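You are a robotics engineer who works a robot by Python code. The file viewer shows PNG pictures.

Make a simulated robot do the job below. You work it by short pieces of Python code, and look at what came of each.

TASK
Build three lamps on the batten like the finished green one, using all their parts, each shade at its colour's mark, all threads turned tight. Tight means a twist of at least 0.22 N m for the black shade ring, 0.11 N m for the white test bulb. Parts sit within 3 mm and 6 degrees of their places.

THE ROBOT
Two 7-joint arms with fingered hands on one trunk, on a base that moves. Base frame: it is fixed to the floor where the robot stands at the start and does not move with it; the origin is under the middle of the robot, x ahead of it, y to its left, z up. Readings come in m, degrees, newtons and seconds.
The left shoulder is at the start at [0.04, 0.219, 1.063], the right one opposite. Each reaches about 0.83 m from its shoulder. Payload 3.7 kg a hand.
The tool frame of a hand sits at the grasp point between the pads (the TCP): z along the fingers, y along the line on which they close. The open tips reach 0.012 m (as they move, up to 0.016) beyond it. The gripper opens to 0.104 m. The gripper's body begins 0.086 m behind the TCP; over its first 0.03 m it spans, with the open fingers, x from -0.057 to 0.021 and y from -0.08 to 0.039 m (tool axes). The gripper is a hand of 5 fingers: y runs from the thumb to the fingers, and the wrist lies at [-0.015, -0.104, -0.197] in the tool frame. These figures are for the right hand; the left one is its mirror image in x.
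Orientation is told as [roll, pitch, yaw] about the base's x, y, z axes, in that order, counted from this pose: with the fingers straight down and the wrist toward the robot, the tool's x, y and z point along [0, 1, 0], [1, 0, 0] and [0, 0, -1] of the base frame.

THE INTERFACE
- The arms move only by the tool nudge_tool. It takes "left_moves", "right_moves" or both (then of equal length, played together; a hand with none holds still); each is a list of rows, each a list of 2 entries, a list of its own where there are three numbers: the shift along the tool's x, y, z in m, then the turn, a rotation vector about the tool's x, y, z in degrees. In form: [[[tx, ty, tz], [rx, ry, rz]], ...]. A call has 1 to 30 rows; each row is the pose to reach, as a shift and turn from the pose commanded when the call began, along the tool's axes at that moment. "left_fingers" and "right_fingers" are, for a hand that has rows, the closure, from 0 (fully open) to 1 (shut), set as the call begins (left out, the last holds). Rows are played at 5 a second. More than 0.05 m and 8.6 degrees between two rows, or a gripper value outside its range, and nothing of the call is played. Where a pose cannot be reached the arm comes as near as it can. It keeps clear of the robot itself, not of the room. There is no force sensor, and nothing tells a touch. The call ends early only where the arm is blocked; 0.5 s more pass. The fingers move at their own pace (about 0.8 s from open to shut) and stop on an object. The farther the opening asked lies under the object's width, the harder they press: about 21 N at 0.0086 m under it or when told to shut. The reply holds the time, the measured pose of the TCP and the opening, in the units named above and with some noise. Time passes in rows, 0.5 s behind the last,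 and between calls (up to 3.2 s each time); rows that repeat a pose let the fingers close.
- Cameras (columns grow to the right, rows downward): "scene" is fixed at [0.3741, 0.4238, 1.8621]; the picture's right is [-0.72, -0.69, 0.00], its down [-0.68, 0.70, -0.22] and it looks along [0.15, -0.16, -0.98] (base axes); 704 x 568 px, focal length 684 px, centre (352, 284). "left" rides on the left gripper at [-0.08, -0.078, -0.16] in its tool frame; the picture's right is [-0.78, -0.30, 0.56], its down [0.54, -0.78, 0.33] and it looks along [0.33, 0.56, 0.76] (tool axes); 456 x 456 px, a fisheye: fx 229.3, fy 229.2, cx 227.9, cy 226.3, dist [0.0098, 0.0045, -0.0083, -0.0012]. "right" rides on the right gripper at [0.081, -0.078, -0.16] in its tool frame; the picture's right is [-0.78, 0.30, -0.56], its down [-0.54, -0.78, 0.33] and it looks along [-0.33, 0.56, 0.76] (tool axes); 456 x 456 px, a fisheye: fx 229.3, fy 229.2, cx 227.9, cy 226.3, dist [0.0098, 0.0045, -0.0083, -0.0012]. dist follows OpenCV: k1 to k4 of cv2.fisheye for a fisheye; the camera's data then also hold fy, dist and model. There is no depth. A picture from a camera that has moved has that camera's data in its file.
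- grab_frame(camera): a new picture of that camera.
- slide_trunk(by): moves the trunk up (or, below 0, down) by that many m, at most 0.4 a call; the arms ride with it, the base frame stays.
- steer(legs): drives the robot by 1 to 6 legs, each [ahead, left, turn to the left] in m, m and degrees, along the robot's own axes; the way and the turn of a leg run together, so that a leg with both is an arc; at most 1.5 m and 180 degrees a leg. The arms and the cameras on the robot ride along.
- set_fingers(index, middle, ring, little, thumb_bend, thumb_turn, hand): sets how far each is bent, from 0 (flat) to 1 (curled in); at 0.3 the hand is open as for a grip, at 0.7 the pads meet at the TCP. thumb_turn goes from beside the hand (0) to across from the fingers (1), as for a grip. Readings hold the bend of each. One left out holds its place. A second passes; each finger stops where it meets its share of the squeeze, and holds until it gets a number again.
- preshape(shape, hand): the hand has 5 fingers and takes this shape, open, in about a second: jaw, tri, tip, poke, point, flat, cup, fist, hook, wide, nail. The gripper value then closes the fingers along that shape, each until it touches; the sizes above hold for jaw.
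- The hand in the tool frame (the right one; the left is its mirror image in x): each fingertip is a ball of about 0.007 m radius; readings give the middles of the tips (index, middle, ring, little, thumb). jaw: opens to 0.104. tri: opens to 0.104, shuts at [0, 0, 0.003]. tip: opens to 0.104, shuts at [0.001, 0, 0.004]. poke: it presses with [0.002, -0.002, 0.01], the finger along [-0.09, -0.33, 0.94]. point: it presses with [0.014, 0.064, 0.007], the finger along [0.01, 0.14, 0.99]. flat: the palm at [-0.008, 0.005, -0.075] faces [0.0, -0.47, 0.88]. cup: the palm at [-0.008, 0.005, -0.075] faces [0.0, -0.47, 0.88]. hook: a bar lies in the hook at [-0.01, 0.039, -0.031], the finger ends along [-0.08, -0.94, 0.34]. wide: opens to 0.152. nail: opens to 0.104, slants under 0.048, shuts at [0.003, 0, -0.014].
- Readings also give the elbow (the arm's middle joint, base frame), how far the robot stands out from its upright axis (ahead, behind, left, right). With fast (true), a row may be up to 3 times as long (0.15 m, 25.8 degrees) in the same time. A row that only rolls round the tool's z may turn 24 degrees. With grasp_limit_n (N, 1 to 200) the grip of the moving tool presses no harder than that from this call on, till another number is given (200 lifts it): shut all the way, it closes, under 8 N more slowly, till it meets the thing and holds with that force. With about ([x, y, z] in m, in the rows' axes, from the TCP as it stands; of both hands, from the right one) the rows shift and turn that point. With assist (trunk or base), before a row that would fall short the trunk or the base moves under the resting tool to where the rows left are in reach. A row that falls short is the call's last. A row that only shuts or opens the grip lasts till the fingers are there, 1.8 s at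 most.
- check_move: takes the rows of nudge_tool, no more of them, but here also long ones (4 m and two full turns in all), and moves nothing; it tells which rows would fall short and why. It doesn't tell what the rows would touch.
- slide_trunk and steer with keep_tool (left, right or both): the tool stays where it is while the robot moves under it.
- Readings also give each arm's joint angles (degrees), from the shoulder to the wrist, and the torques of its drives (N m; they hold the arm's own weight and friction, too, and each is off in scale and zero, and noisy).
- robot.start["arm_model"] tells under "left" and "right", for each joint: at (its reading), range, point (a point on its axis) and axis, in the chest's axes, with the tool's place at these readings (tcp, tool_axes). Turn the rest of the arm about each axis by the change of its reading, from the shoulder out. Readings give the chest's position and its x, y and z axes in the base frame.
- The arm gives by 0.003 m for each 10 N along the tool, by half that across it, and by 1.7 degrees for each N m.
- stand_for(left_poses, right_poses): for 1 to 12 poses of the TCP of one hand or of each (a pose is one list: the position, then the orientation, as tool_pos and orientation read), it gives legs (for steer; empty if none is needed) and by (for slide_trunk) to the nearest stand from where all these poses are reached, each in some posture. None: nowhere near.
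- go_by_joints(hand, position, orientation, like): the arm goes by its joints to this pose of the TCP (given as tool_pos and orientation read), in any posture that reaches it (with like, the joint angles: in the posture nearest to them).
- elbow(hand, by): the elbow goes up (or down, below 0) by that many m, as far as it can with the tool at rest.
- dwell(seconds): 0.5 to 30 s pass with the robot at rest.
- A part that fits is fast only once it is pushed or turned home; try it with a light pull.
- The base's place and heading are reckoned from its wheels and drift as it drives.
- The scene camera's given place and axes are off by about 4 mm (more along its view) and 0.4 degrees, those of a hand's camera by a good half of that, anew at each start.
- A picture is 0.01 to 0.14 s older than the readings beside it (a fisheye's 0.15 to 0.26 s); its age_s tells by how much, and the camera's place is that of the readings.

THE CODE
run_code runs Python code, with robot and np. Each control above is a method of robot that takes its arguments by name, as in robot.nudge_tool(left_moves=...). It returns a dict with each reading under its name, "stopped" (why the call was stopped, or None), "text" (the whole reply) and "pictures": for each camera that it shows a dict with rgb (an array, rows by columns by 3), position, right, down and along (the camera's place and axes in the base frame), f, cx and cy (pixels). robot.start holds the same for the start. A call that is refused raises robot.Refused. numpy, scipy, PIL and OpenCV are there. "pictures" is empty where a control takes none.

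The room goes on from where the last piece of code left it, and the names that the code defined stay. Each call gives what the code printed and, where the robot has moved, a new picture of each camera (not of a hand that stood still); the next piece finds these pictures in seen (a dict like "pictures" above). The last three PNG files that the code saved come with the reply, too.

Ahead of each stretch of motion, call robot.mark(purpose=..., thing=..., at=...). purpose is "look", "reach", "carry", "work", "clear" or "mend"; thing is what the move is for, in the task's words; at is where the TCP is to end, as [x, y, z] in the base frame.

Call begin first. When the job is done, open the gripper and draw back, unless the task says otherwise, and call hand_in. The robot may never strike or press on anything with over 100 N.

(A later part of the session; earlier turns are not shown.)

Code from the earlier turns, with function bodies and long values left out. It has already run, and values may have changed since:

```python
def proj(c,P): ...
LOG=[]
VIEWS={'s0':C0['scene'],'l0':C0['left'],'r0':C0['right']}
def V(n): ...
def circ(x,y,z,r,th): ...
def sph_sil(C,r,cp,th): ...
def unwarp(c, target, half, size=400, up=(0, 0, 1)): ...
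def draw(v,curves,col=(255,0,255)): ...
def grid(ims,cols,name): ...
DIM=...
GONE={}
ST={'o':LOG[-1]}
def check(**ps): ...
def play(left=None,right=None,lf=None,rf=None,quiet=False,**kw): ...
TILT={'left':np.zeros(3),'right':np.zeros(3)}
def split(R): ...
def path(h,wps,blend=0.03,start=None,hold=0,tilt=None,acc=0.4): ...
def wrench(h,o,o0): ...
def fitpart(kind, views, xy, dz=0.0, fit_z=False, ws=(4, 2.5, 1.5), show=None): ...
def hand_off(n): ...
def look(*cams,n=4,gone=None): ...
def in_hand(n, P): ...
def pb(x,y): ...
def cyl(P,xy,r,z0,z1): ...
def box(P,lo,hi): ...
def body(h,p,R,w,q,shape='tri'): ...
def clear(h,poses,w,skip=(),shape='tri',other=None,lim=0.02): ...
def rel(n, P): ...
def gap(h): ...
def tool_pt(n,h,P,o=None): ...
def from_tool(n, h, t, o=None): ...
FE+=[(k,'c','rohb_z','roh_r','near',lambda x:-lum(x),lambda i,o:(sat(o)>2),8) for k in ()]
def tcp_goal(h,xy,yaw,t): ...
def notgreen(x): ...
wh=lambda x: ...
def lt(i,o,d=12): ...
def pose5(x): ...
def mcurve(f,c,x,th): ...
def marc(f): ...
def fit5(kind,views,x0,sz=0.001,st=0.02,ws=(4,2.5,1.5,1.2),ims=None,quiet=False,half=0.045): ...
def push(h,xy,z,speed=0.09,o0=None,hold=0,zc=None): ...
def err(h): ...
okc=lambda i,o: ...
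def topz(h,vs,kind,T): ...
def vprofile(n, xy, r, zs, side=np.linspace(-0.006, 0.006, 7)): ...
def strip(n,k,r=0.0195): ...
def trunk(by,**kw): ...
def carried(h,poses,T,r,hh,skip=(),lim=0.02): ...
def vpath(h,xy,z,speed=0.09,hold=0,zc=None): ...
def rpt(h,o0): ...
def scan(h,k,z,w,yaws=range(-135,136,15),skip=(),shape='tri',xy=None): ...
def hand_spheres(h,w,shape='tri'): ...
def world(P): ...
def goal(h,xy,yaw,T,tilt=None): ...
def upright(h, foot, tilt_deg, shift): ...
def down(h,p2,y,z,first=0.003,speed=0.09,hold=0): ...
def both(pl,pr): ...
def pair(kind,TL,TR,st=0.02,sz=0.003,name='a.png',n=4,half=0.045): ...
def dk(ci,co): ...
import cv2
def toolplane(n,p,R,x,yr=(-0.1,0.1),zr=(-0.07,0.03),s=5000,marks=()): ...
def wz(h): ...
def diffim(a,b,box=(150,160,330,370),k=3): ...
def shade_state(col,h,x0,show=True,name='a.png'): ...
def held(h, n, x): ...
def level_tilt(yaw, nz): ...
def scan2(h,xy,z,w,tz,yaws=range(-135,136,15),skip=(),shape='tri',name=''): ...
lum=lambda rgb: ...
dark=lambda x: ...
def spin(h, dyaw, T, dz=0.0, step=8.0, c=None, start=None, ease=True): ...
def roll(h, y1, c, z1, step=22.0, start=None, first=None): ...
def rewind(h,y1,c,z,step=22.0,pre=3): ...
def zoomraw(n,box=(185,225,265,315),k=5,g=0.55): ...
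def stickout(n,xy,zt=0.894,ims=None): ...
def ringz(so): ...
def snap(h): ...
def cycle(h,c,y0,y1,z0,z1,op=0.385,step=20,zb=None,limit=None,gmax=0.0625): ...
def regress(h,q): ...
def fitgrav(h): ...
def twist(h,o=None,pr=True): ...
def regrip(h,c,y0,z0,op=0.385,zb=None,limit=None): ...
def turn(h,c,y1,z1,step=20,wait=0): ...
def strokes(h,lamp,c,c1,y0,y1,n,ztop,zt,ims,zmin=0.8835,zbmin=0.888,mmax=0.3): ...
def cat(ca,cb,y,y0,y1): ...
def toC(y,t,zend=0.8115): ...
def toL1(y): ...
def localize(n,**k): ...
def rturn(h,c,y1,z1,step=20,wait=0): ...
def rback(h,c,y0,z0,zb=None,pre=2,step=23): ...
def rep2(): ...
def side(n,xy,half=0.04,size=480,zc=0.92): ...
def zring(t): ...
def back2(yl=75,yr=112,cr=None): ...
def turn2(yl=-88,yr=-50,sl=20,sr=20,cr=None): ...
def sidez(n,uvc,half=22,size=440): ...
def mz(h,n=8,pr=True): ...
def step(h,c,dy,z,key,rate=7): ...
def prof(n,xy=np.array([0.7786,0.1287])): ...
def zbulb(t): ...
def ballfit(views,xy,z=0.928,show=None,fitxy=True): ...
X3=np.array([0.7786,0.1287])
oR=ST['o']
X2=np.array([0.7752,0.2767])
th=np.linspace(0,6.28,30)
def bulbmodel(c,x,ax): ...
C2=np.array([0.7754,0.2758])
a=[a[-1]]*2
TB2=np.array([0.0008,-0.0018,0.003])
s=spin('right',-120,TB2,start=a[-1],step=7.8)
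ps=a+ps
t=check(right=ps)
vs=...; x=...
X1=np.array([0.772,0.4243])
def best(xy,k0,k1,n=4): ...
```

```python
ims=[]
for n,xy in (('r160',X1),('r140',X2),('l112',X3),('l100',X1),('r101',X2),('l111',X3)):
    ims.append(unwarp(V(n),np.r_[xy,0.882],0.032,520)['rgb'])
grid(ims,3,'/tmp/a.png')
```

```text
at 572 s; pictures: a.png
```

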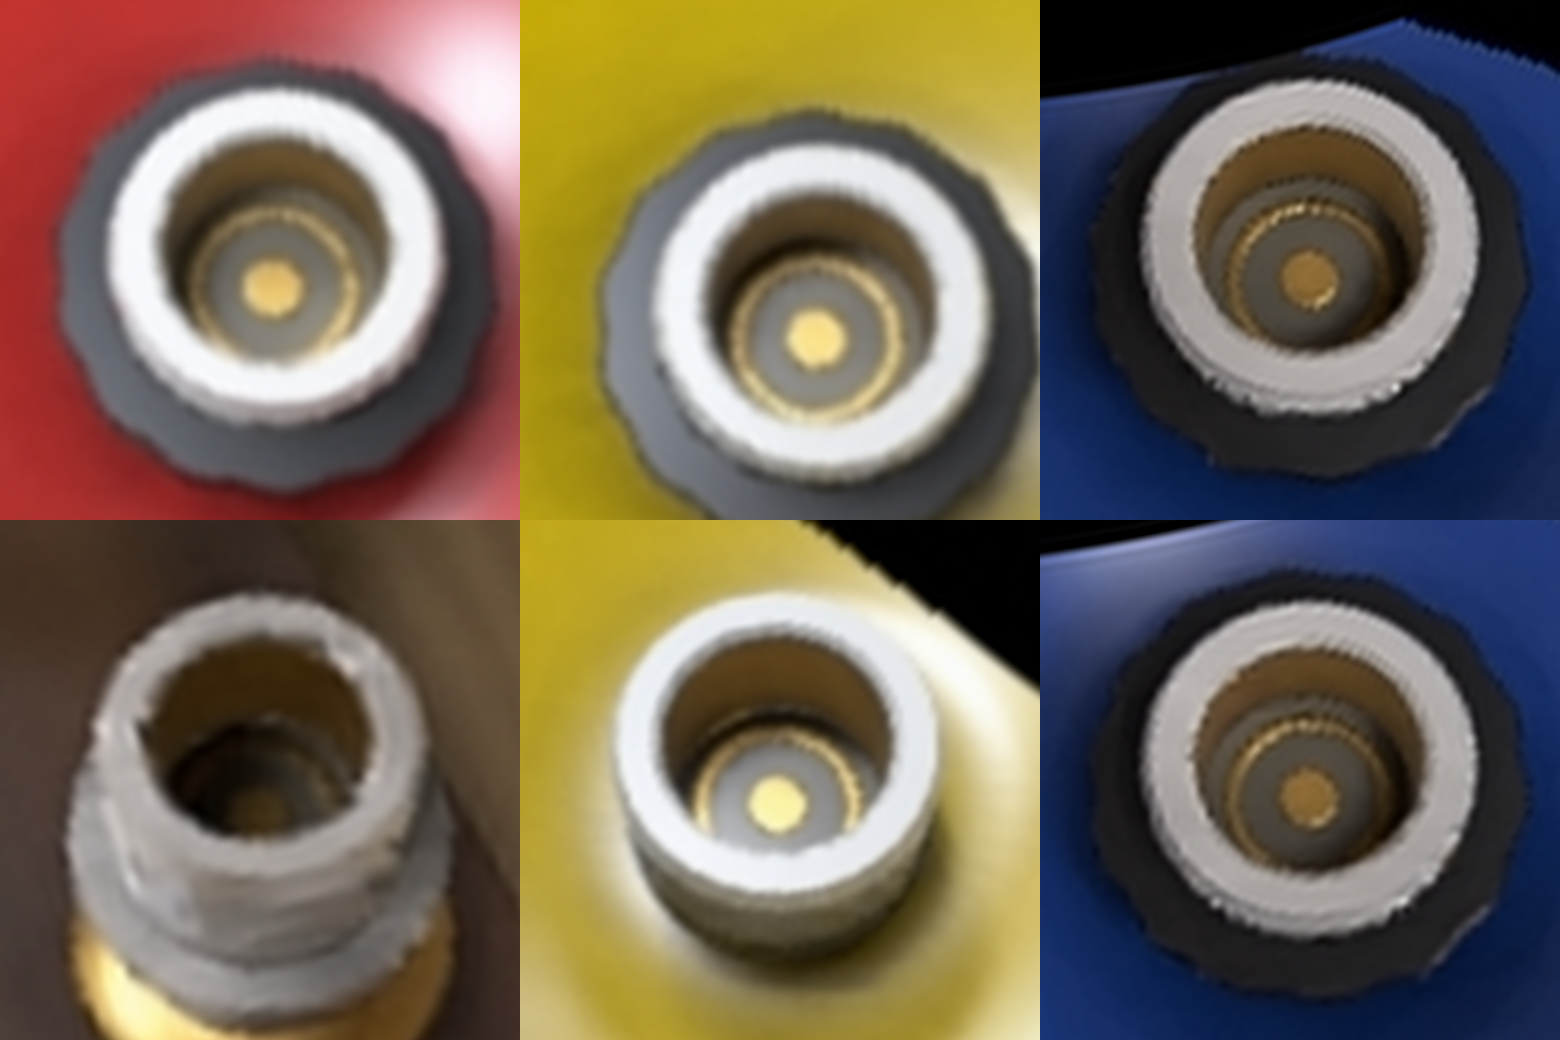

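```python
def depth(n,xy,show):
    c=V(n); v=unwarp(c,np.r_[xy,0.882],0.032,520); im=cv2.GaussianBlur(v['rgb'],(0,0),2).astype(float)
    # bore
    x=np.array([xy[0],xy[1]]); wh=im.min(2)>0.6*np.percentile(im.min(2),92)
    nlab,lab,st,cen=cv2.connectedComponentsWithStats((~wh).astype(np.uint8))
    k=lab[300,270]; m=(lab==k).astype(np.uint8); cs,_=cv2.findContours(m,cv2.RETR_EXTERNAL,cv2.CHAIN_APPROX_NONE); el=cv2.fitEllipse(cs[0])
    y=(im[...,0]-im[...,2]); mm=np.zeros_like(m); cv2.ellipse(mm,((el[0][0],el[0][1]+35),(110,110),0),1,-1)
    t=(y*mm); b=t>0.6*t.max(); nl,lb,st,cen=cv2.connectedComponentsWithStats(b.astype(np.uint8)); j=1+st[1:,4].argmax()
    ray=lambda u:v['along']+(u[0]-v['cx'])/v['f']*v['right']+(u[1]-v['cy'])/v['f']*v['down']
    r=ray(el[0]); P=v['position']+r*(0.894-v['position'][2])/r[2]; r2=ray(cen[j]); s=(P[:2]-v['position'][:2])@r2[:2]/(r2[:2]@r2[:2]); Q=v['position']+s*r2
    print(n,'bore',np.round(P,4),'dia %.1f'%(max(el[1])/v['f']*np.linalg.norm(P-v['position'])*1000),'contact',np.round(Q,4))
    o=v['rgb'].copy(); cv2.ellipse(o,el,(255,0,255),1); cv2.circle(o,tuple(int(a) for a in cen[j]),3,(255,0,0),-1); show.append(o)
ims=[]
for n,xy in (('r160',X1),('r140',X2),('r101',X2),('r86',X2),('l112',X3),('l111',X3)):
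    try: depth(n,xy,ims)
    except Exception as e: print(n,e)
grid(ims,3,'/tmp/a.png')
```

```text
r160 bore [0.7738 0.4236 0.894 ] dia 26.8 contact [0.7741 0.4237 0.8701]
r140 bore [0.7819 0.2712 0.894 ] dia 27.0 contact [0.7821 0.2712 0.8672]
r101 bore [0.8155 0.2712 0.894 ] dia 8.6 contact [0.8145 0.2712 0.8892]
r86 bore [0.775  0.2765 0.894 ] dia 26.5 contact [0.775  0.2766 0.8712]
l112 bore [0.7773 0.129  0.894 ] dia 26.8 contact [0.7773 0.129  0.873 ]
l111 bore [0.7773 0.1289 0.894 ] dia 26.7 contact [0.7774 0.1289 0.8729]
at 572 s; pictures: a.png
```

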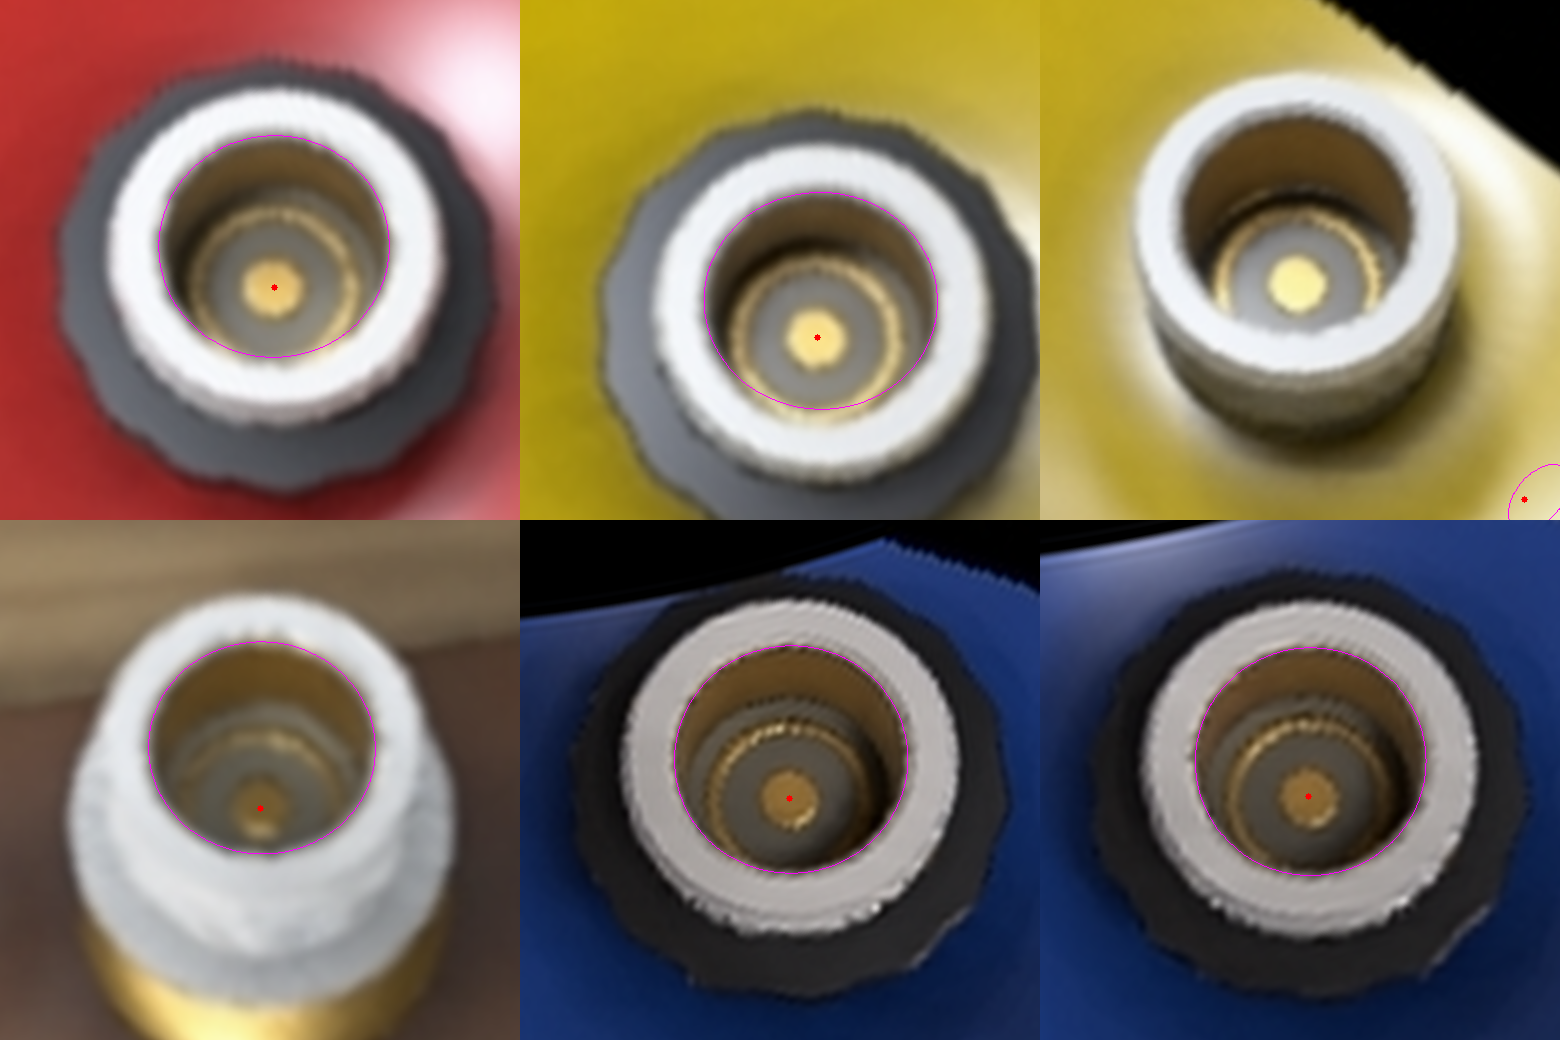

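```python
TILT['right']=np.array([1.5,1.8,0])
C2=np.array([0.7750,0.2755])
ps=path('right',[(0.7758,0.2750,0.948,-35,0.8,0.005),(*C2,0.958,66,1.0)])
clear('right',ps,0.045,skip=('L2',),lim=0.05); t=check(right=ps); print(len(ps),t[:30])
robot.mark(purpose='mend',thing='white test bulb',at=[C2[0],C2[1],0.958])
play(right=ps+[ps[-1]],quiet=True); oR=ST['o']; rpt('right',oR)
vs=look('right','left','scene',n=8)
x=ballfit(vs,X2,0.955); print(tool_pt(vs[0],'right',x))
grid([draw(unwarp(V(n),x-[0,0,0.03],0.045,600),bulbmodel(V(n),x,np.array([0,0,1.]))+[circ(*X2,0.894,0.0135,th)]) for n in vs],3,'/tmp/a.png')
```

```text
right 19 rows; near: {'shelf': (36, 0, 23)} ik 0.0 q [81, 30, -86, 78, 97, -55, -23]
19 every row is in reach
right fi
  right t 575.9 at [0.7752, 0.2755, 0.9582] err [0.2 0.  0.2] lean [1.6 1.6] F [0. 0. 0.] gap [ 0.0534 -0.0028]
r161 pts 131 med 0.15 dv [-0.2 -1.8  1.5 -5.5  6.1  8.5]
   hand off [ 0.3  2.2 -0.7]
l161 pts 85 med 0.14 dv [-0.7 -0.3 -0.5  1.   0.8 -1.6]
   hand off [0.2 0.  0.9]
['r161', 'l161', 's161'] [775.56 275.41 955.04] pts [31, 33, 39] med 0.18
[ 0.0001 -0.0014  0.0027]
at 576 s; pictures: scene, right, a.png
```

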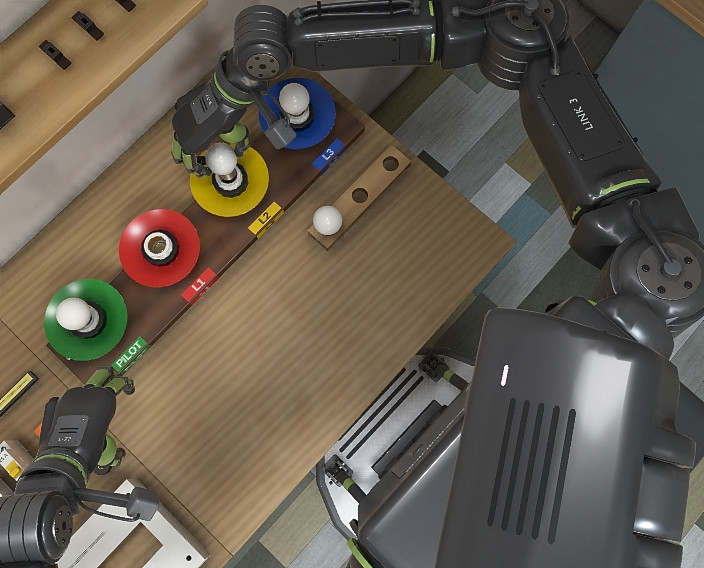

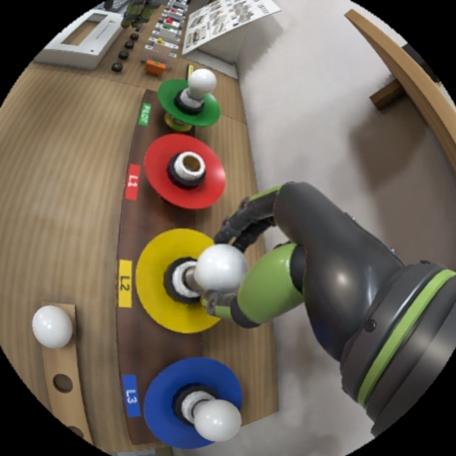

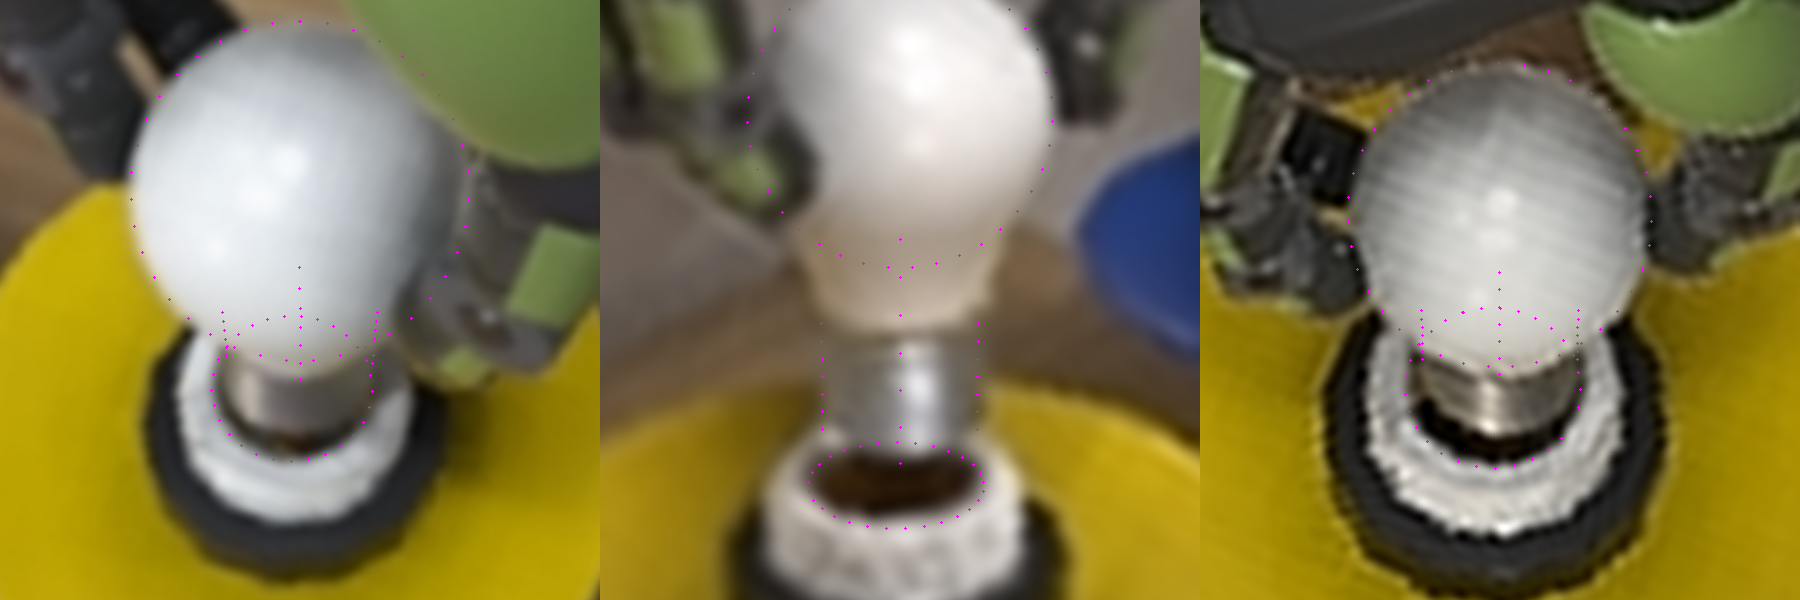

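```python
C2=np.array([0.7751,0.2767])
robot.mark(purpose='carry',thing='white test bulb',at=[C2[0],C2[1],0.9388])
a=down('right',np.r_[C2,0.958],66,0.942,first=0.003,speed=0.1); a+=path('right',[(*C2,0.9388,66,0.035)],start=a[-1],acc=2)
play(right=a,quiet=True); rpt('right',oR)
vs=look('right','left','scene',n=8)
x=ballfit(vs,X2,0.936); print(tool_pt(vs[0],'right',x))
grid([draw(unwarp(V(n),x-[0,0,0.02],0.045,600),bulbmodel(V(n),x,np.array([0,0,1.]))+[circ(*X2,0.894,0.0135,th)]) for n in vs],3,'/tmp/a.png')
```

```text
right t 578.2 at [0.7748, 0.2766, 0.9396] err [-0.3 -0.1  0.8] lean [1.6 1.7] F [ 4.5  1.5 -0.5] gap [ 0.0521 -0.0017]
r162 pts 128 med 0.16 dv [ 0.9 -1.1  1.6  1.2  2.  -0.1]
   hand off [ 1.4  1.6 -0.4]
l162 pts 85 med 0.12 dv [-0.4 -0.3 -0.7  1.2  0.8 -1.3]
   hand off [-0.1 -0.   0.9]
['r162', 'l162', 's162'] [775.18 277.68 936.3 ] pts [33, 35, 44] med 0.24
[ 0.0009 -0.0011  0.0032]
at 578 s; pictures: scene, right, a.png
```

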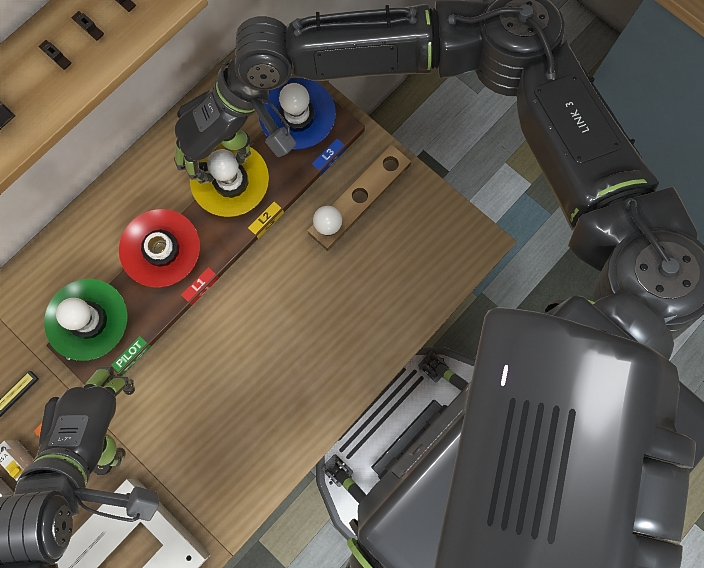

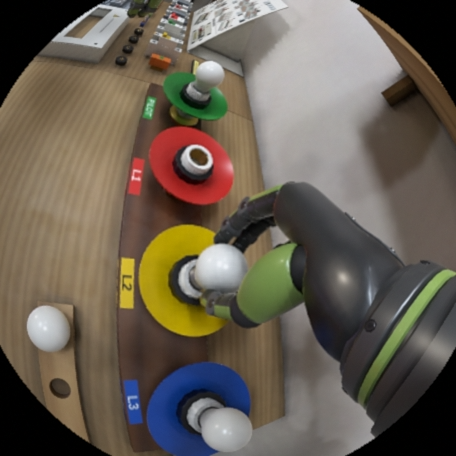

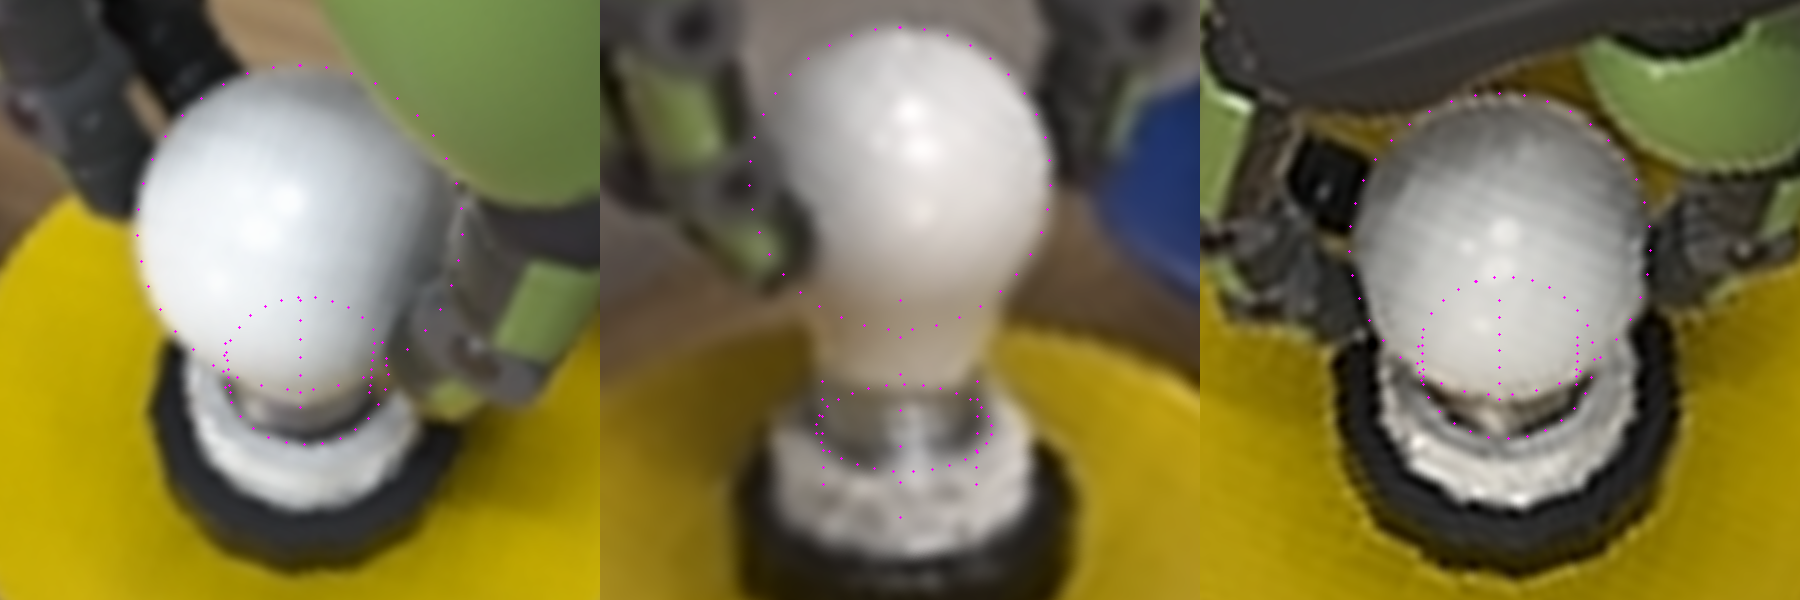

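```python
C2=np.array([0.7752,0.2760])
robot.mark(purpose='work',thing='white test bulb',at=[C2[0],C2[1],0.9355])
play(right=path('right',[(*C2,0.9355,66,0.02)],acc=2),quiet=True); rpt('right',oR)
vs=look('right','left','scene',n=8)
x=ballfit(vs,X2,0.936); print(tool_pt(vs[0],'right',x))
grid([draw(unwarp(V(n),x-[0,0,0.02],0.045,600),bulbmodel(V(n),x,np.array([0,0,1.]))+[circ(*X2,0.894,0.0135,th)]) for n in vs],3,'/tmp/a.png')
```

```text
right t 579.6 at [0.7737, 0.2754, 0.9359] err [-1.5 -0.6  0.4] lean [1.5 1.6] F [0.7 0.2 0.2] gap [ 0.0521 -0.0017]
r163 pts 130 med 0.16 dv [ 0.5 -1.8  1.5  0.4  1.5  0.9]
   hand off [ 0.9  2.2 -0.3]
l163 pts 85 med 0.14 dv [-0.6 -0.2 -0.6  1.1  1.  -1.5]
   hand off [0.1 0.1 0.8]
['r163', 'l163', 's163'] [774.95 276.66 933.26] pts [34, 29, 42] med 0.22
[-0.0006 -0.0008  0.0024]
at 580 s; pictures: scene, a.png
```

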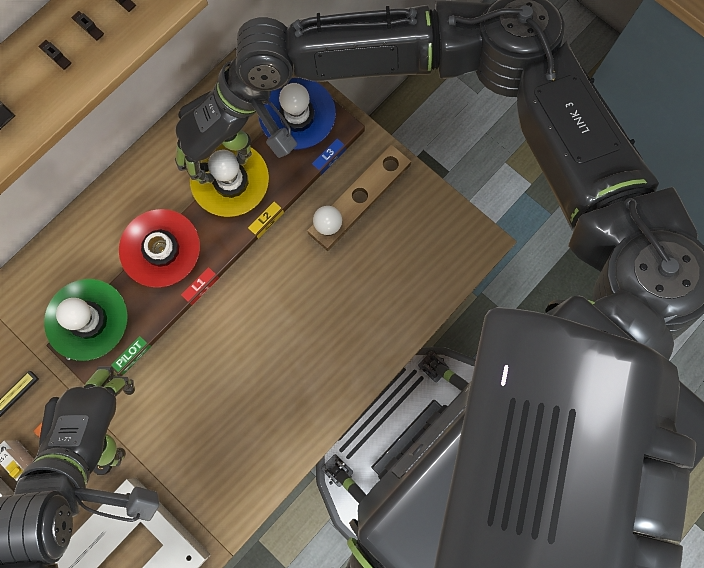

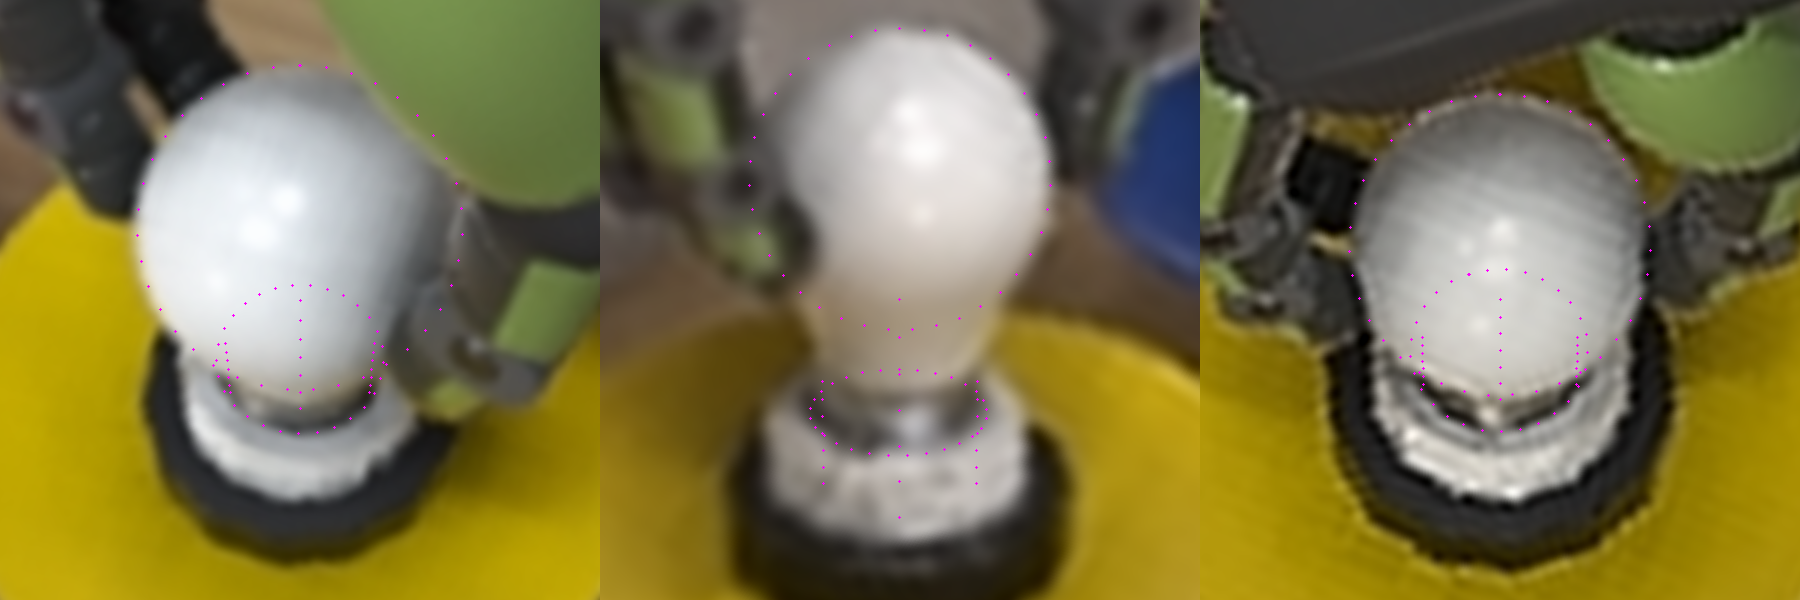

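```python
for nm in VIEWS:
    if nm[0]=='s' and nm[1:].isdigit() and int(nm[1:])<112: print(nm,[g for g in GONE.get(nm,())][-2:],end=' | ')
print(); print([f[:5] for f in FE if f[0] in ('insertA','insA','sleeveA','cupA','roseA')]); print(DIM)
```

```text
s0 [] | s1 [] | s2 [] | s4 ['roseA'] | s5 ['roseA'] | s8 ['roseA'] | s11 ['roseA'] | s13 ['roseA'] | s16 ['roseA', 'roseC'] | s18 ['roseA', 'roseC'] | s19 ['roseB', 'roseC'] | s21 ['roseB', 'roseC'] | s23 ['roseC', 'capC'] | s29 ['roseC', 'capC'] | s31 ['capC', 'insA'] | s33 ['capC', 'insA'] | s37 ['capC', 'insA'] | s43 ['capA', 'capB'] | s45 ['capA', 'capB'] | s47 ['insB', 'insC'] | s53 ['insB', 'insC'] | s55 ['shellA', 'shellC'] | s58 ['shellA', 'shellC'] | s61 ['shellA', 'shellC'] | s65 ['shellA', 'shellC'] | s69 ['shellC', 'shellB'] | s71 ['shellC', 'shellB'] | s72 ['shellC', 'shellB'] | s73 ['shellC', 'shellB'] | s74 ['shellC', 'shellB'] | s75 ['shellC', 'shellB'] | s76 ['shellC', 'shellB'] | s77 ['shellC', 'shellB'] | s78 ['shellC', 'shellB'] | s79 ['shellC', 'shellB'] | s80 ['shellC', 'shellB'] | s81 ['shellC', 'shellB'] | s82 ['shellC', 'shellB'] | s83 ['shellB', 'blue'] | s84 ['shellB', 'blue'] | s85 ['shellB', 'blue'] | s86 ['shellB', 'blue'] | s88 ['shellB', 'blue'] | s89 ['shellB', 'blue'] | s90 ['blue', 'ringA'] | s91 ['blue', 'ringA'] | s92 ['blue', 'ringA'] | s93 ['blue', 'ringA'] | s94 ['blue', 'ringA'] | s95 ['blue', 'ringA'] | s96 ['blue', 'ringA'] | s97 ['ringA', 'yellow'] | s98 ['ringA', 'yellow'] | s100 ['ringA', 'yellow'] | s101 ['ringA', 'yellow'] | s111 ['yellow', 'ringB'] | 
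[('insA', 'c', 'in_z', 'in_r', 'far'), ('roseA', 'c', 'roh_z', 'roh_r', 'all'), ('roseA', 'c', 'ro_z', 'ro_r', 'all')]
{'sh_z': np.float64(0.8155105125999479), 'sh_r': np.float64(0.06004191171308463), 'shh_z': np.float64(0.8029742142331553), 'shh_r': np.float64(0.02009514316410564), 'bu_z': np.float64(0.8600570910839028), 'bu_r': np.float64(0.022216048145759934), 'sl_z': np.float64(0.834789763623347), 'sl_r': np.float64(0.018999652944700067), 'sli_r': np.float64(0.013320269481286978), 'slf_z': np.float64(0.807054247916866), 'slf_r': np.float64(0.024898317062242322), 'cp_z': np.float64(0.8290526533806402), 'cp_r': np.float64(0.019480891766363653), 'cpi_r': np.float64(0.015415578047420686), 'in_z': np.float64(0.8350193994240267), 'in_r': np.float64(0.01423453215841983), 'ro_z': np.float64(0.8071990315959415), 'ro_r': np.float64(0.027394641102821044), 'roh_z': np.float64(0.8131017808937203), 'roh_r': np.float64(0.0051208207942918), 'ri_z': np.float64(0.8137561869295576), 'ri_r': np.float64(0.026854056283860266), 'rii_r': np.float64(0.02), 'rib_z': np.float64(0.8026938185257543), 'gs_z': np.float64(0.8813396773108362), 'gb_z': np.float64(0.9280084352789347), 'bat_z': np.float64(0.8215121315556742), 'bat_a': np.float64(0.023300650570467367), 'lab_h': np.float64(0.03031869066104263), 'lab_w': np.float64(0.008), 'bat_b': np.float64(0.0), 'one': np.float64(0.03)}
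at 580 s; pictures: none, as the robot has not moved
```

```python
for o in LOG:
    for h in ('left','right'):
        p=o[h+'_tool_pos']
        if o['time']<260 and p[0]>0.755 and p[2]<0.9 and o[h+'_opening']<0.06:
            print(o['time'],h[0],p,'yaw %.0f'%o[h+'_orientation'][2],'open',o[h+'_opening'],'tq1',o[h+'_joint torques'][0])
ims=[]
for n in [k for k in VIEWS if k[1:].isdigit() and 36<=int(k[1:])<=64]:
    print(n,end=' ')
```

```text
31.0 r [0.7752, 0.2737, 0.8678] yaw 20 open 0.0 tq1 15.73
31.5 r [0.7751, 0.2736, 0.8677] yaw 20 open 0.0 tq1 16.01
41.0 r [0.7813, 0.2761, 0.8653] yaw 20 open 0.0442 tq1 15.79
41.5 r [0.7811, 0.2763, 0.8656] yaw 20 open 0.0441 tq1 16.11
42.8 r [0.7814, 0.2784, 0.8491] yaw 20 open 0.0437 tq1 15.85
43.9 r [0.7812, 0.2777, 0.8323] yaw 20 open 0.0437 tq1 15.18
50.8 r [0.9122, 0.1692, 0.8121] yaw -45 open 0.0588 tq1 16.16
51.9 r [0.9122, 0.1692, 0.8124] yaw -45 open 0.0461 tq1 15.26
53.6 r [0.9143, 0.1675, 0.8288] yaw -45 open 0.0449 tq1 19.75
56.9 r [0.7822, 0.1277, 0.8631] yaw 15 open 0.0446 tq1 14.69
57.4 r [0.7823, 0.1275, 0.8632] yaw 15 open 0.0446 tq1 14.78
58.5 r [0.7836, 0.1303, 0.8468] yaw 15 open 0.0445 tq1 14.41
59.6 r [0.7824, 0.1292, 0.8324] yaw 15 open 0.0445 tq1 12.03
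69.0 l [0.8822, 0.3695, 0.8122] yaw -15 open 0.0453 tq1 13.62
72.0 l [0.7801, 0.4228, 0.8641] yaw -15 open 0.0435 tq1 12.81
72.5 l [0.78, 0.423, 0.864] yaw -15 open 0.0435 tq1 13.23
73.8 l [0.7818, 0.4239, 0.8475] yaw -15 open 0.0433 tq1 12.78
74.8 l [0.7822, 0.4243, 0.8327] yaw -15 open 0.0433 tq1 11.21
82.2 l [0.9041, 0.4411, 0.8239] yaw 40 open 0.0304 tq1 15.55
85.4 l [0.7739, 0.4256, 0.8752] yaw -15 open 0.027 tq1 12.57
86.0 l [0.7739, 0.4257, 0.8755] yaw -15 open 0.027 tq1 13.24
87.2 l [0.7744, 0.4248, 0.8638] yaw -15 open 0.027 tq1 12.63
88.1 l [0.7729, 0.4262, 0.8542] yaw -15 open 0.027 tq1 12.01
89.2 l [0.775, 0.4251, 0.8523] yaw -15 open 0.0271 tq1 8.43
90.5 l [0.7729, 0.425, 0.8576] yaw -15 open 0.0269 tq1 13.05
91.5 l [0.7727, 0.4243, 0.8713] yaw -15 open 0.0258 tq1 12.85
93.3 l [0.7743, 0.425, 0.8516] yaw -15 open 0.0275 tq1 4.66
94.6 l [0.7747, 0.4258, 0.8573] yaw -15 open 0.0275 tq1 12.76
95.1 l [0.7746, 0.4257, 0.8573] yaw -15 open 0.0274 tq1 12.61
95.8 l [0.7742, 0.4266, 0.853] yaw -15 open 0.0272 tq1 11.31
105.0 l [0.7739, 0.4241, 0.8942] yaw -15 open 0.0187 tq1 12.95
105.5 l [0.7737, 0.424, 0.8942] yaw -15 open 0.0198 tq1 13.15
106.7 l [0.7735, 0.4234, 0.8867] yaw -15 open 0.0187 tq1 10.34
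107.2 l [0.7738, 0.4253, 0.8819] yaw -15 open 0.0184 tq1 12.82
108.7 l [0.7743, 0.4243, 0.87] yaw -15 open 0.0189 tq1 11.71
110.1 l [0.7744, 0.4245, 0.8694] yaw -15 open 0.0188 tq1 8.18
111.3 l [0.7739, 0.4247, 0.8742] yaw -15 open 0.0191 tq1 13.38
111.8 l [0.774, 0.4248, 0.8744] yaw -15 open 0.0194 tq1 12.91
112.3 l [0.7746, 0.4244, 0.8706] yaw -15 open 0.0195 tq1 11.71
113.6 l [0.7733, 0.4239, 0.8696] yaw -15 open 0.0417 tq1 13.21
114.6 l [0.7734, 0.4239, 0.8874] yaw -15 open 0.0411 tq1 13.07
115.3 l [0.7704, 0.4248, 0.8873] yaw -15 open 0.0194 tq1 12.84
115.8 l [0.7704, 0.4248, 0.8872] yaw -15 open 0.0101 tq1 12.91
117.7 l [0.7718, 0.4245, 0.882] yaw -15 open 0.0076 tq1 2.79
119.2 l [0.7728, 0.4241, 0.8798] yaw -15 open 0.0093 tq1 -3.05
120.5 l [0.7712, 0.4235, 0.8872] yaw -15 open 0.0062 tq1 13.25
121.4 l [0.7712, 0.4236, 0.8874] yaw -15 open 0.0399 tq1 12.72
122.7 l [0.774, 0.4246, 0.8715] yaw -15 open 0.04 tq1 12.56
124.5 l [0.7739, 0.4242, 0.8711] yaw -15 open 0.0192 tq1 12.08
125.3 l [0.7738, 0.4243, 0.8715] yaw -15 open 0.0181 tq1 14.12
125.8 l [0.7738, 0.4243, 0.8715] yaw -15 open 0.0181 tq1 14.27
126.2 l [0.7739, 0.4242, 0.8714] yaw -15 open 0.0181 tq1 13.1
141.1 l [0.7746, 0.2721, 0.8783] yaw -50 open 0.028 tq1 13.51
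141.1 r [0.7771, 0.127, 0.8779] yaw 50 open 0.0265 tq1 14.53
141.6 l [0.7747, 0.272, 0.8782] yaw -50 open 0.028 tq1 13.72
141.6 r [0.7773, 0.1269, 0.8782] yaw 50 open 0.0265 tq1 14.4
142.8 l [0.7746, 0.2727, 0.8642] yaw -50 open 0.0281 tq1 12.88
142.8 r [0.7762, 0.1295, 0.865] yaw 50 open 0.0265 tq1 13.84
143.7 l [0.7745, 0.2736, 0.8553] yaw -50 open 0.0281 tq1 11.51
143.7 r [0.7763, 0.1291, 0.8566] yaw 50 open 0.0253 tq1 11.89
145.2 l [0.7753, 0.2722, 0.8541] yaw -50 open 0.0535 tq1 13.71
145.2 r [0.7758, 0.129, 0.8563] yaw 50 open 0.0519 tq1 14.53
156.3 l [0.7744, 0.275, 0.8993] yaw -50 open 0.0213 tq1 13.84
156.3 r [0.7786, 0.1273, 0.895] yaw 50 open 0.0207 tq1 15.2
156.8 l [0.7744, 0.2751, 0.8993] yaw -50 open 0.0213 tq1 13.74
156.8 r [0.7787, 0.1272, 0.8953] yaw 50 open 0.0207 tq1 14.85
158.5 l [0.7752, 0.2761, 0.8792] yaw -50 open 0.0215 tq1 13.82
158.5 r [0.7773, 0.1281, 0.8813] yaw 50 open 0.0204 tq1 14.92
159.6 l [0.7753, 0.275, 0.8706] yaw -50 open 0.0211 tq1 13.93
159.6 r [0.7771, 0.1283, 0.8708] yaw 50 open 0.0204 tq1 12.39
161.1 l [0.7753, 0.275, 0.8706] yaw -50 open 0.0418 tq1 13.47
161.1 r [0.7763, 0.1274, 0.8695] yaw 50 open 0.0419 tq1 14.22
162.3 l [0.7731, 0.2764, 0.8898] yaw -50 open 0.0418 tq1 13.66
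162.3 r [0.7764, 0.1263, 0.8884] yaw 50 open 0.0419 tq1 14.3
163.8 l [0.7732, 0.2764, 0.8895] yaw -50 open 0.0064 tq1 13.52
163.8 r [0.7762, 0.1267, 0.8889] yaw 50 open 0.0057 tq1 14.06
165.7 l [0.7749, 0.2745, 0.881] yaw -50 open 0.0072 tq1 -0.08
165.7 r [0.7763, 0.1299, 0.8804] yaw 50 open 0.0101 tq1 -1.49
166.8 l [0.7752, 0.2747, 0.8812] yaw -50 open 0.0058 tq1 -4.13
166.8 r [0.7764, 0.1298, 0.8802] yaw 50 open 0.0096 tq1 -1.95
168.6 l [0.7759, 0.2749, 0.8878] yaw -50 open 0.0096 tq1 13.26
168.6 r [0.7772, 0.1269, 0.8874] yaw 50 open 0.0075 tq1 14.0
169.6 l [0.7758, 0.275, 0.8875] yaw -50 open 0.0434 tq1 13.38
169.6 r [0.7772, 0.127, 0.8872] yaw 50 open 0.0423 tq1 14.17
171.1 l [0.7757, 0.275, 0.8706] yaw -50 open 0.0438 tq1 13.3
171.1 r [0.7775, 0.1282, 0.8694] yaw 50 open 0.0423 tq1 15.02
173.0 l [0.7759, 0.2745, 0.8708] yaw -50 open 0.023 tq1 12.71
173.0 r [0.7776, 0.1282, 0.8694] yaw 50 open 0.0244 tq1 14.42
174.0 l [0.7762, 0.2751, 0.8709] yaw -50 open 0.0215 tq1 16.77
174.0 r [0.7791, 0.1271, 0.8715] yaw 50 open 0.022 tq1 16.86
175.7 l [0.7758, 0.2754, 0.8754] yaw -50 open 0.0579 tq1 13.78
175.7 r [0.7779, 0.1278, 0.8724] yaw 50 open 0.0592 tq1 14.26
188.5 l [0.7722, 0.2705, 0.8979] yaw -50 open 0.0304 tq1 13.54
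188.5 r [0.7774, 0.1277, 0.8971] yaw 50 open 0.0281 tq1 14.57
189.0 l [0.7721, 0.2701, 0.8979] yaw -50 open 0.0304 tq1 13.82
189.0 r [0.7774, 0.1272, 0.897] yaw 50 open 0.0281 tq1 14.5
191.1 l [0.7754, 0.2713, 0.8812] yaw -50 open 0.0309 tq1 13.0
191.1 r [0.7801, 0.1267, 0.8825] yaw 50 open 0.0275 tq1 13.37
192.5 l [0.7744, 0.2699, 0.8755] yaw -50 open 0.0312 tq1 0.27
192.5 r [0.7804, 0.1275, 0.8774] yaw 50 open 0.0309 tq1 0.16
193.2 l [0.7757, 0.2691, 0.8758] yaw -50 open 0.0326 tq1 -5.6
193.2 r [0.7804, 0.1278, 0.8769] yaw 50 open 0.0308 tq1 -2.34
194.5 l [0.7743, 0.2717, 0.8789] yaw -50 open 0.0284 tq1 16.61
194.5 r [0.7802, 0.1269, 0.8798] yaw 50 open 0.028 tq1 16.96
194.9 l [0.7745, 0.2717, 0.8786] yaw -50 open 0.0284 tq1 15.29
194.9 r [0.7803, 0.1271, 0.8794] yaw 50 open 0.028 tq1 13.87
217.3 l [0.7731, 0.421, 0.8822] yaw -45 open 0.0288 tq1 11.4
219.8 l [0.7759, 0.419, 0.8763] yaw -45 open 0.0314 tq1 -4.08
221.9 l [0.7742, 0.4198, 0.8805] yaw -45 open 0.0269 tq1 16.75
223.2 l [0.7742, 0.4198, 0.8806] yaw -45 open 0.0269 tq1 16.98
223.9 l [0.7743, 0.4197, 0.8801] yaw -45 open 0.0269 tq1 15.3
l36 r36 l37 r37 s37 l38 r38 l39 r39 l40 r40 l41 r41 l42 r42 l43 r43 s43 l44 r44 l45 r45 s45 l46 r46 l47 r47 s47 l48 r48 l49 r49 l50 r50 l51 r51 l52 r52 l53 r53 s53 l54 r54 l55 r55 s55 l56 r56 l57 r57 l58 r58 s58 l59 r59 l60 r60 l61 r61 s61 l62 r62 l63 r63 l64 r64
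at 580 s; pictures: none, as the robot has not moved
```

```python
XP=np.array([0.7684,0.5718]); ims=[]
def sidebest(xy,k0,k1):
    out=[]
    for nm in VIEWS:
        if nm[0] in 'lr' and nm[1:].isdigit() and k0<=int(nm[1:])<=k1:
            try: c=V(nm)
            except Exception: continue
            d=np.asarray(c['position'])-np.r_[xy,0.85]; D=np.linalg.norm(d); u=proj(c,np.r_[xy,0.85][None])[0]
            if D<0.42 and d[2]/D<0.72 and np.hypot(u[0]-228,u[1]-227)<215: out.append((nm,float(round(D,2)),float(round(d[2]/D,2))))
    return out
for xy in (X1,X2,X3): print(sidebest(xy,54,82))
```

```text
[('l54', 0.35, 0.37), ('r55', 0.38, 0.53), ('r56', 0.38, 0.5), ('l57', 0.26, 0.72), ('r57', 0.37, 0.49), ('l58', 0.26, 0.72), ('r58', 0.37, 0.49), ('l59', 0.26, 0.71), ('r59', 0.37, 0.49), ('r60', 0.38, 0.5), ('l71', 0.37, 0.44), ('l72', 0.37, 0.45), ('l73', 0.37, 0.45), ('l74', 0.37, 0.45), ('l75', 0.37, 0.45), ('l76', 0.37, 0.45), ('l77', 0.37, 0.45), ('l78', 0.37, 0.44), ('l79', 0.37, 0.44), ('l80', 0.37, 0.45), ('l81', 0.37, 0.45), ('l82', 0.37, 0.45)]
[('r56', 0.27, 0.7), ('r57', 0.27, 0.68), ('r58', 0.27, 0.68), ('r59', 0.27, 0.68), ('r60', 0.27, 0.7), ('r62', 0.42, 0.29), ('r63', 0.41, 0.29), ('r64', 0.42, 0.32), ('r65', 0.42, 0.32), ('r66', 0.41, 0.28), ('l67', 0.27, 0.72), ('r67', 0.42, 0.28), ('l68', 0.26, 0.7), ('r68', 0.42, 0.3), ('l70', 0.26, 0.71), ('r72', 0.42, 0.29), ('r73', 0.42, 0.29), ('r74', 0.42, 0.29), ('r76', 0.42, 0.29), ('r77', 0.42, 0.3), ('r78', 0.42, 0.29), ('r79', 0.42, 0.26)]
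[('l56', 0.27, 0.7), ('l57', 0.27, 0.69), ('l58', 0.27, 0.69), ('l59', 0.27, 0.69), ('l60', 0.27, 0.7), ('l66', 0.38, 0.56), ('l67', 0.37, 0.52), ('l68', 0.37, 0.5), ('l70', 0.37, 0.51)]
at 580 s; pictures: none, as the robot has not moved
```

```python
ims=[]
for n,xy in (('r57',X1),('r57',X2),('l57',X3),('r57',XP),('l76',X1),('l68',X2),('l68',X3),('r74',X2),('r153',X1),('r153',X2),('r152',X3),('r161',XP)):
    ims.append(draw(unwarp(V(n),np.r_[xy,0.86],0.05,450),[circ(*xy,0.871,0.0142,th) if n[1:]=='57' else circ(*xy,0.894,0.019,th)]))
grid(ims,4,'/tmp/a.png')
```

```text
at 580 s; pictures: a.png
```

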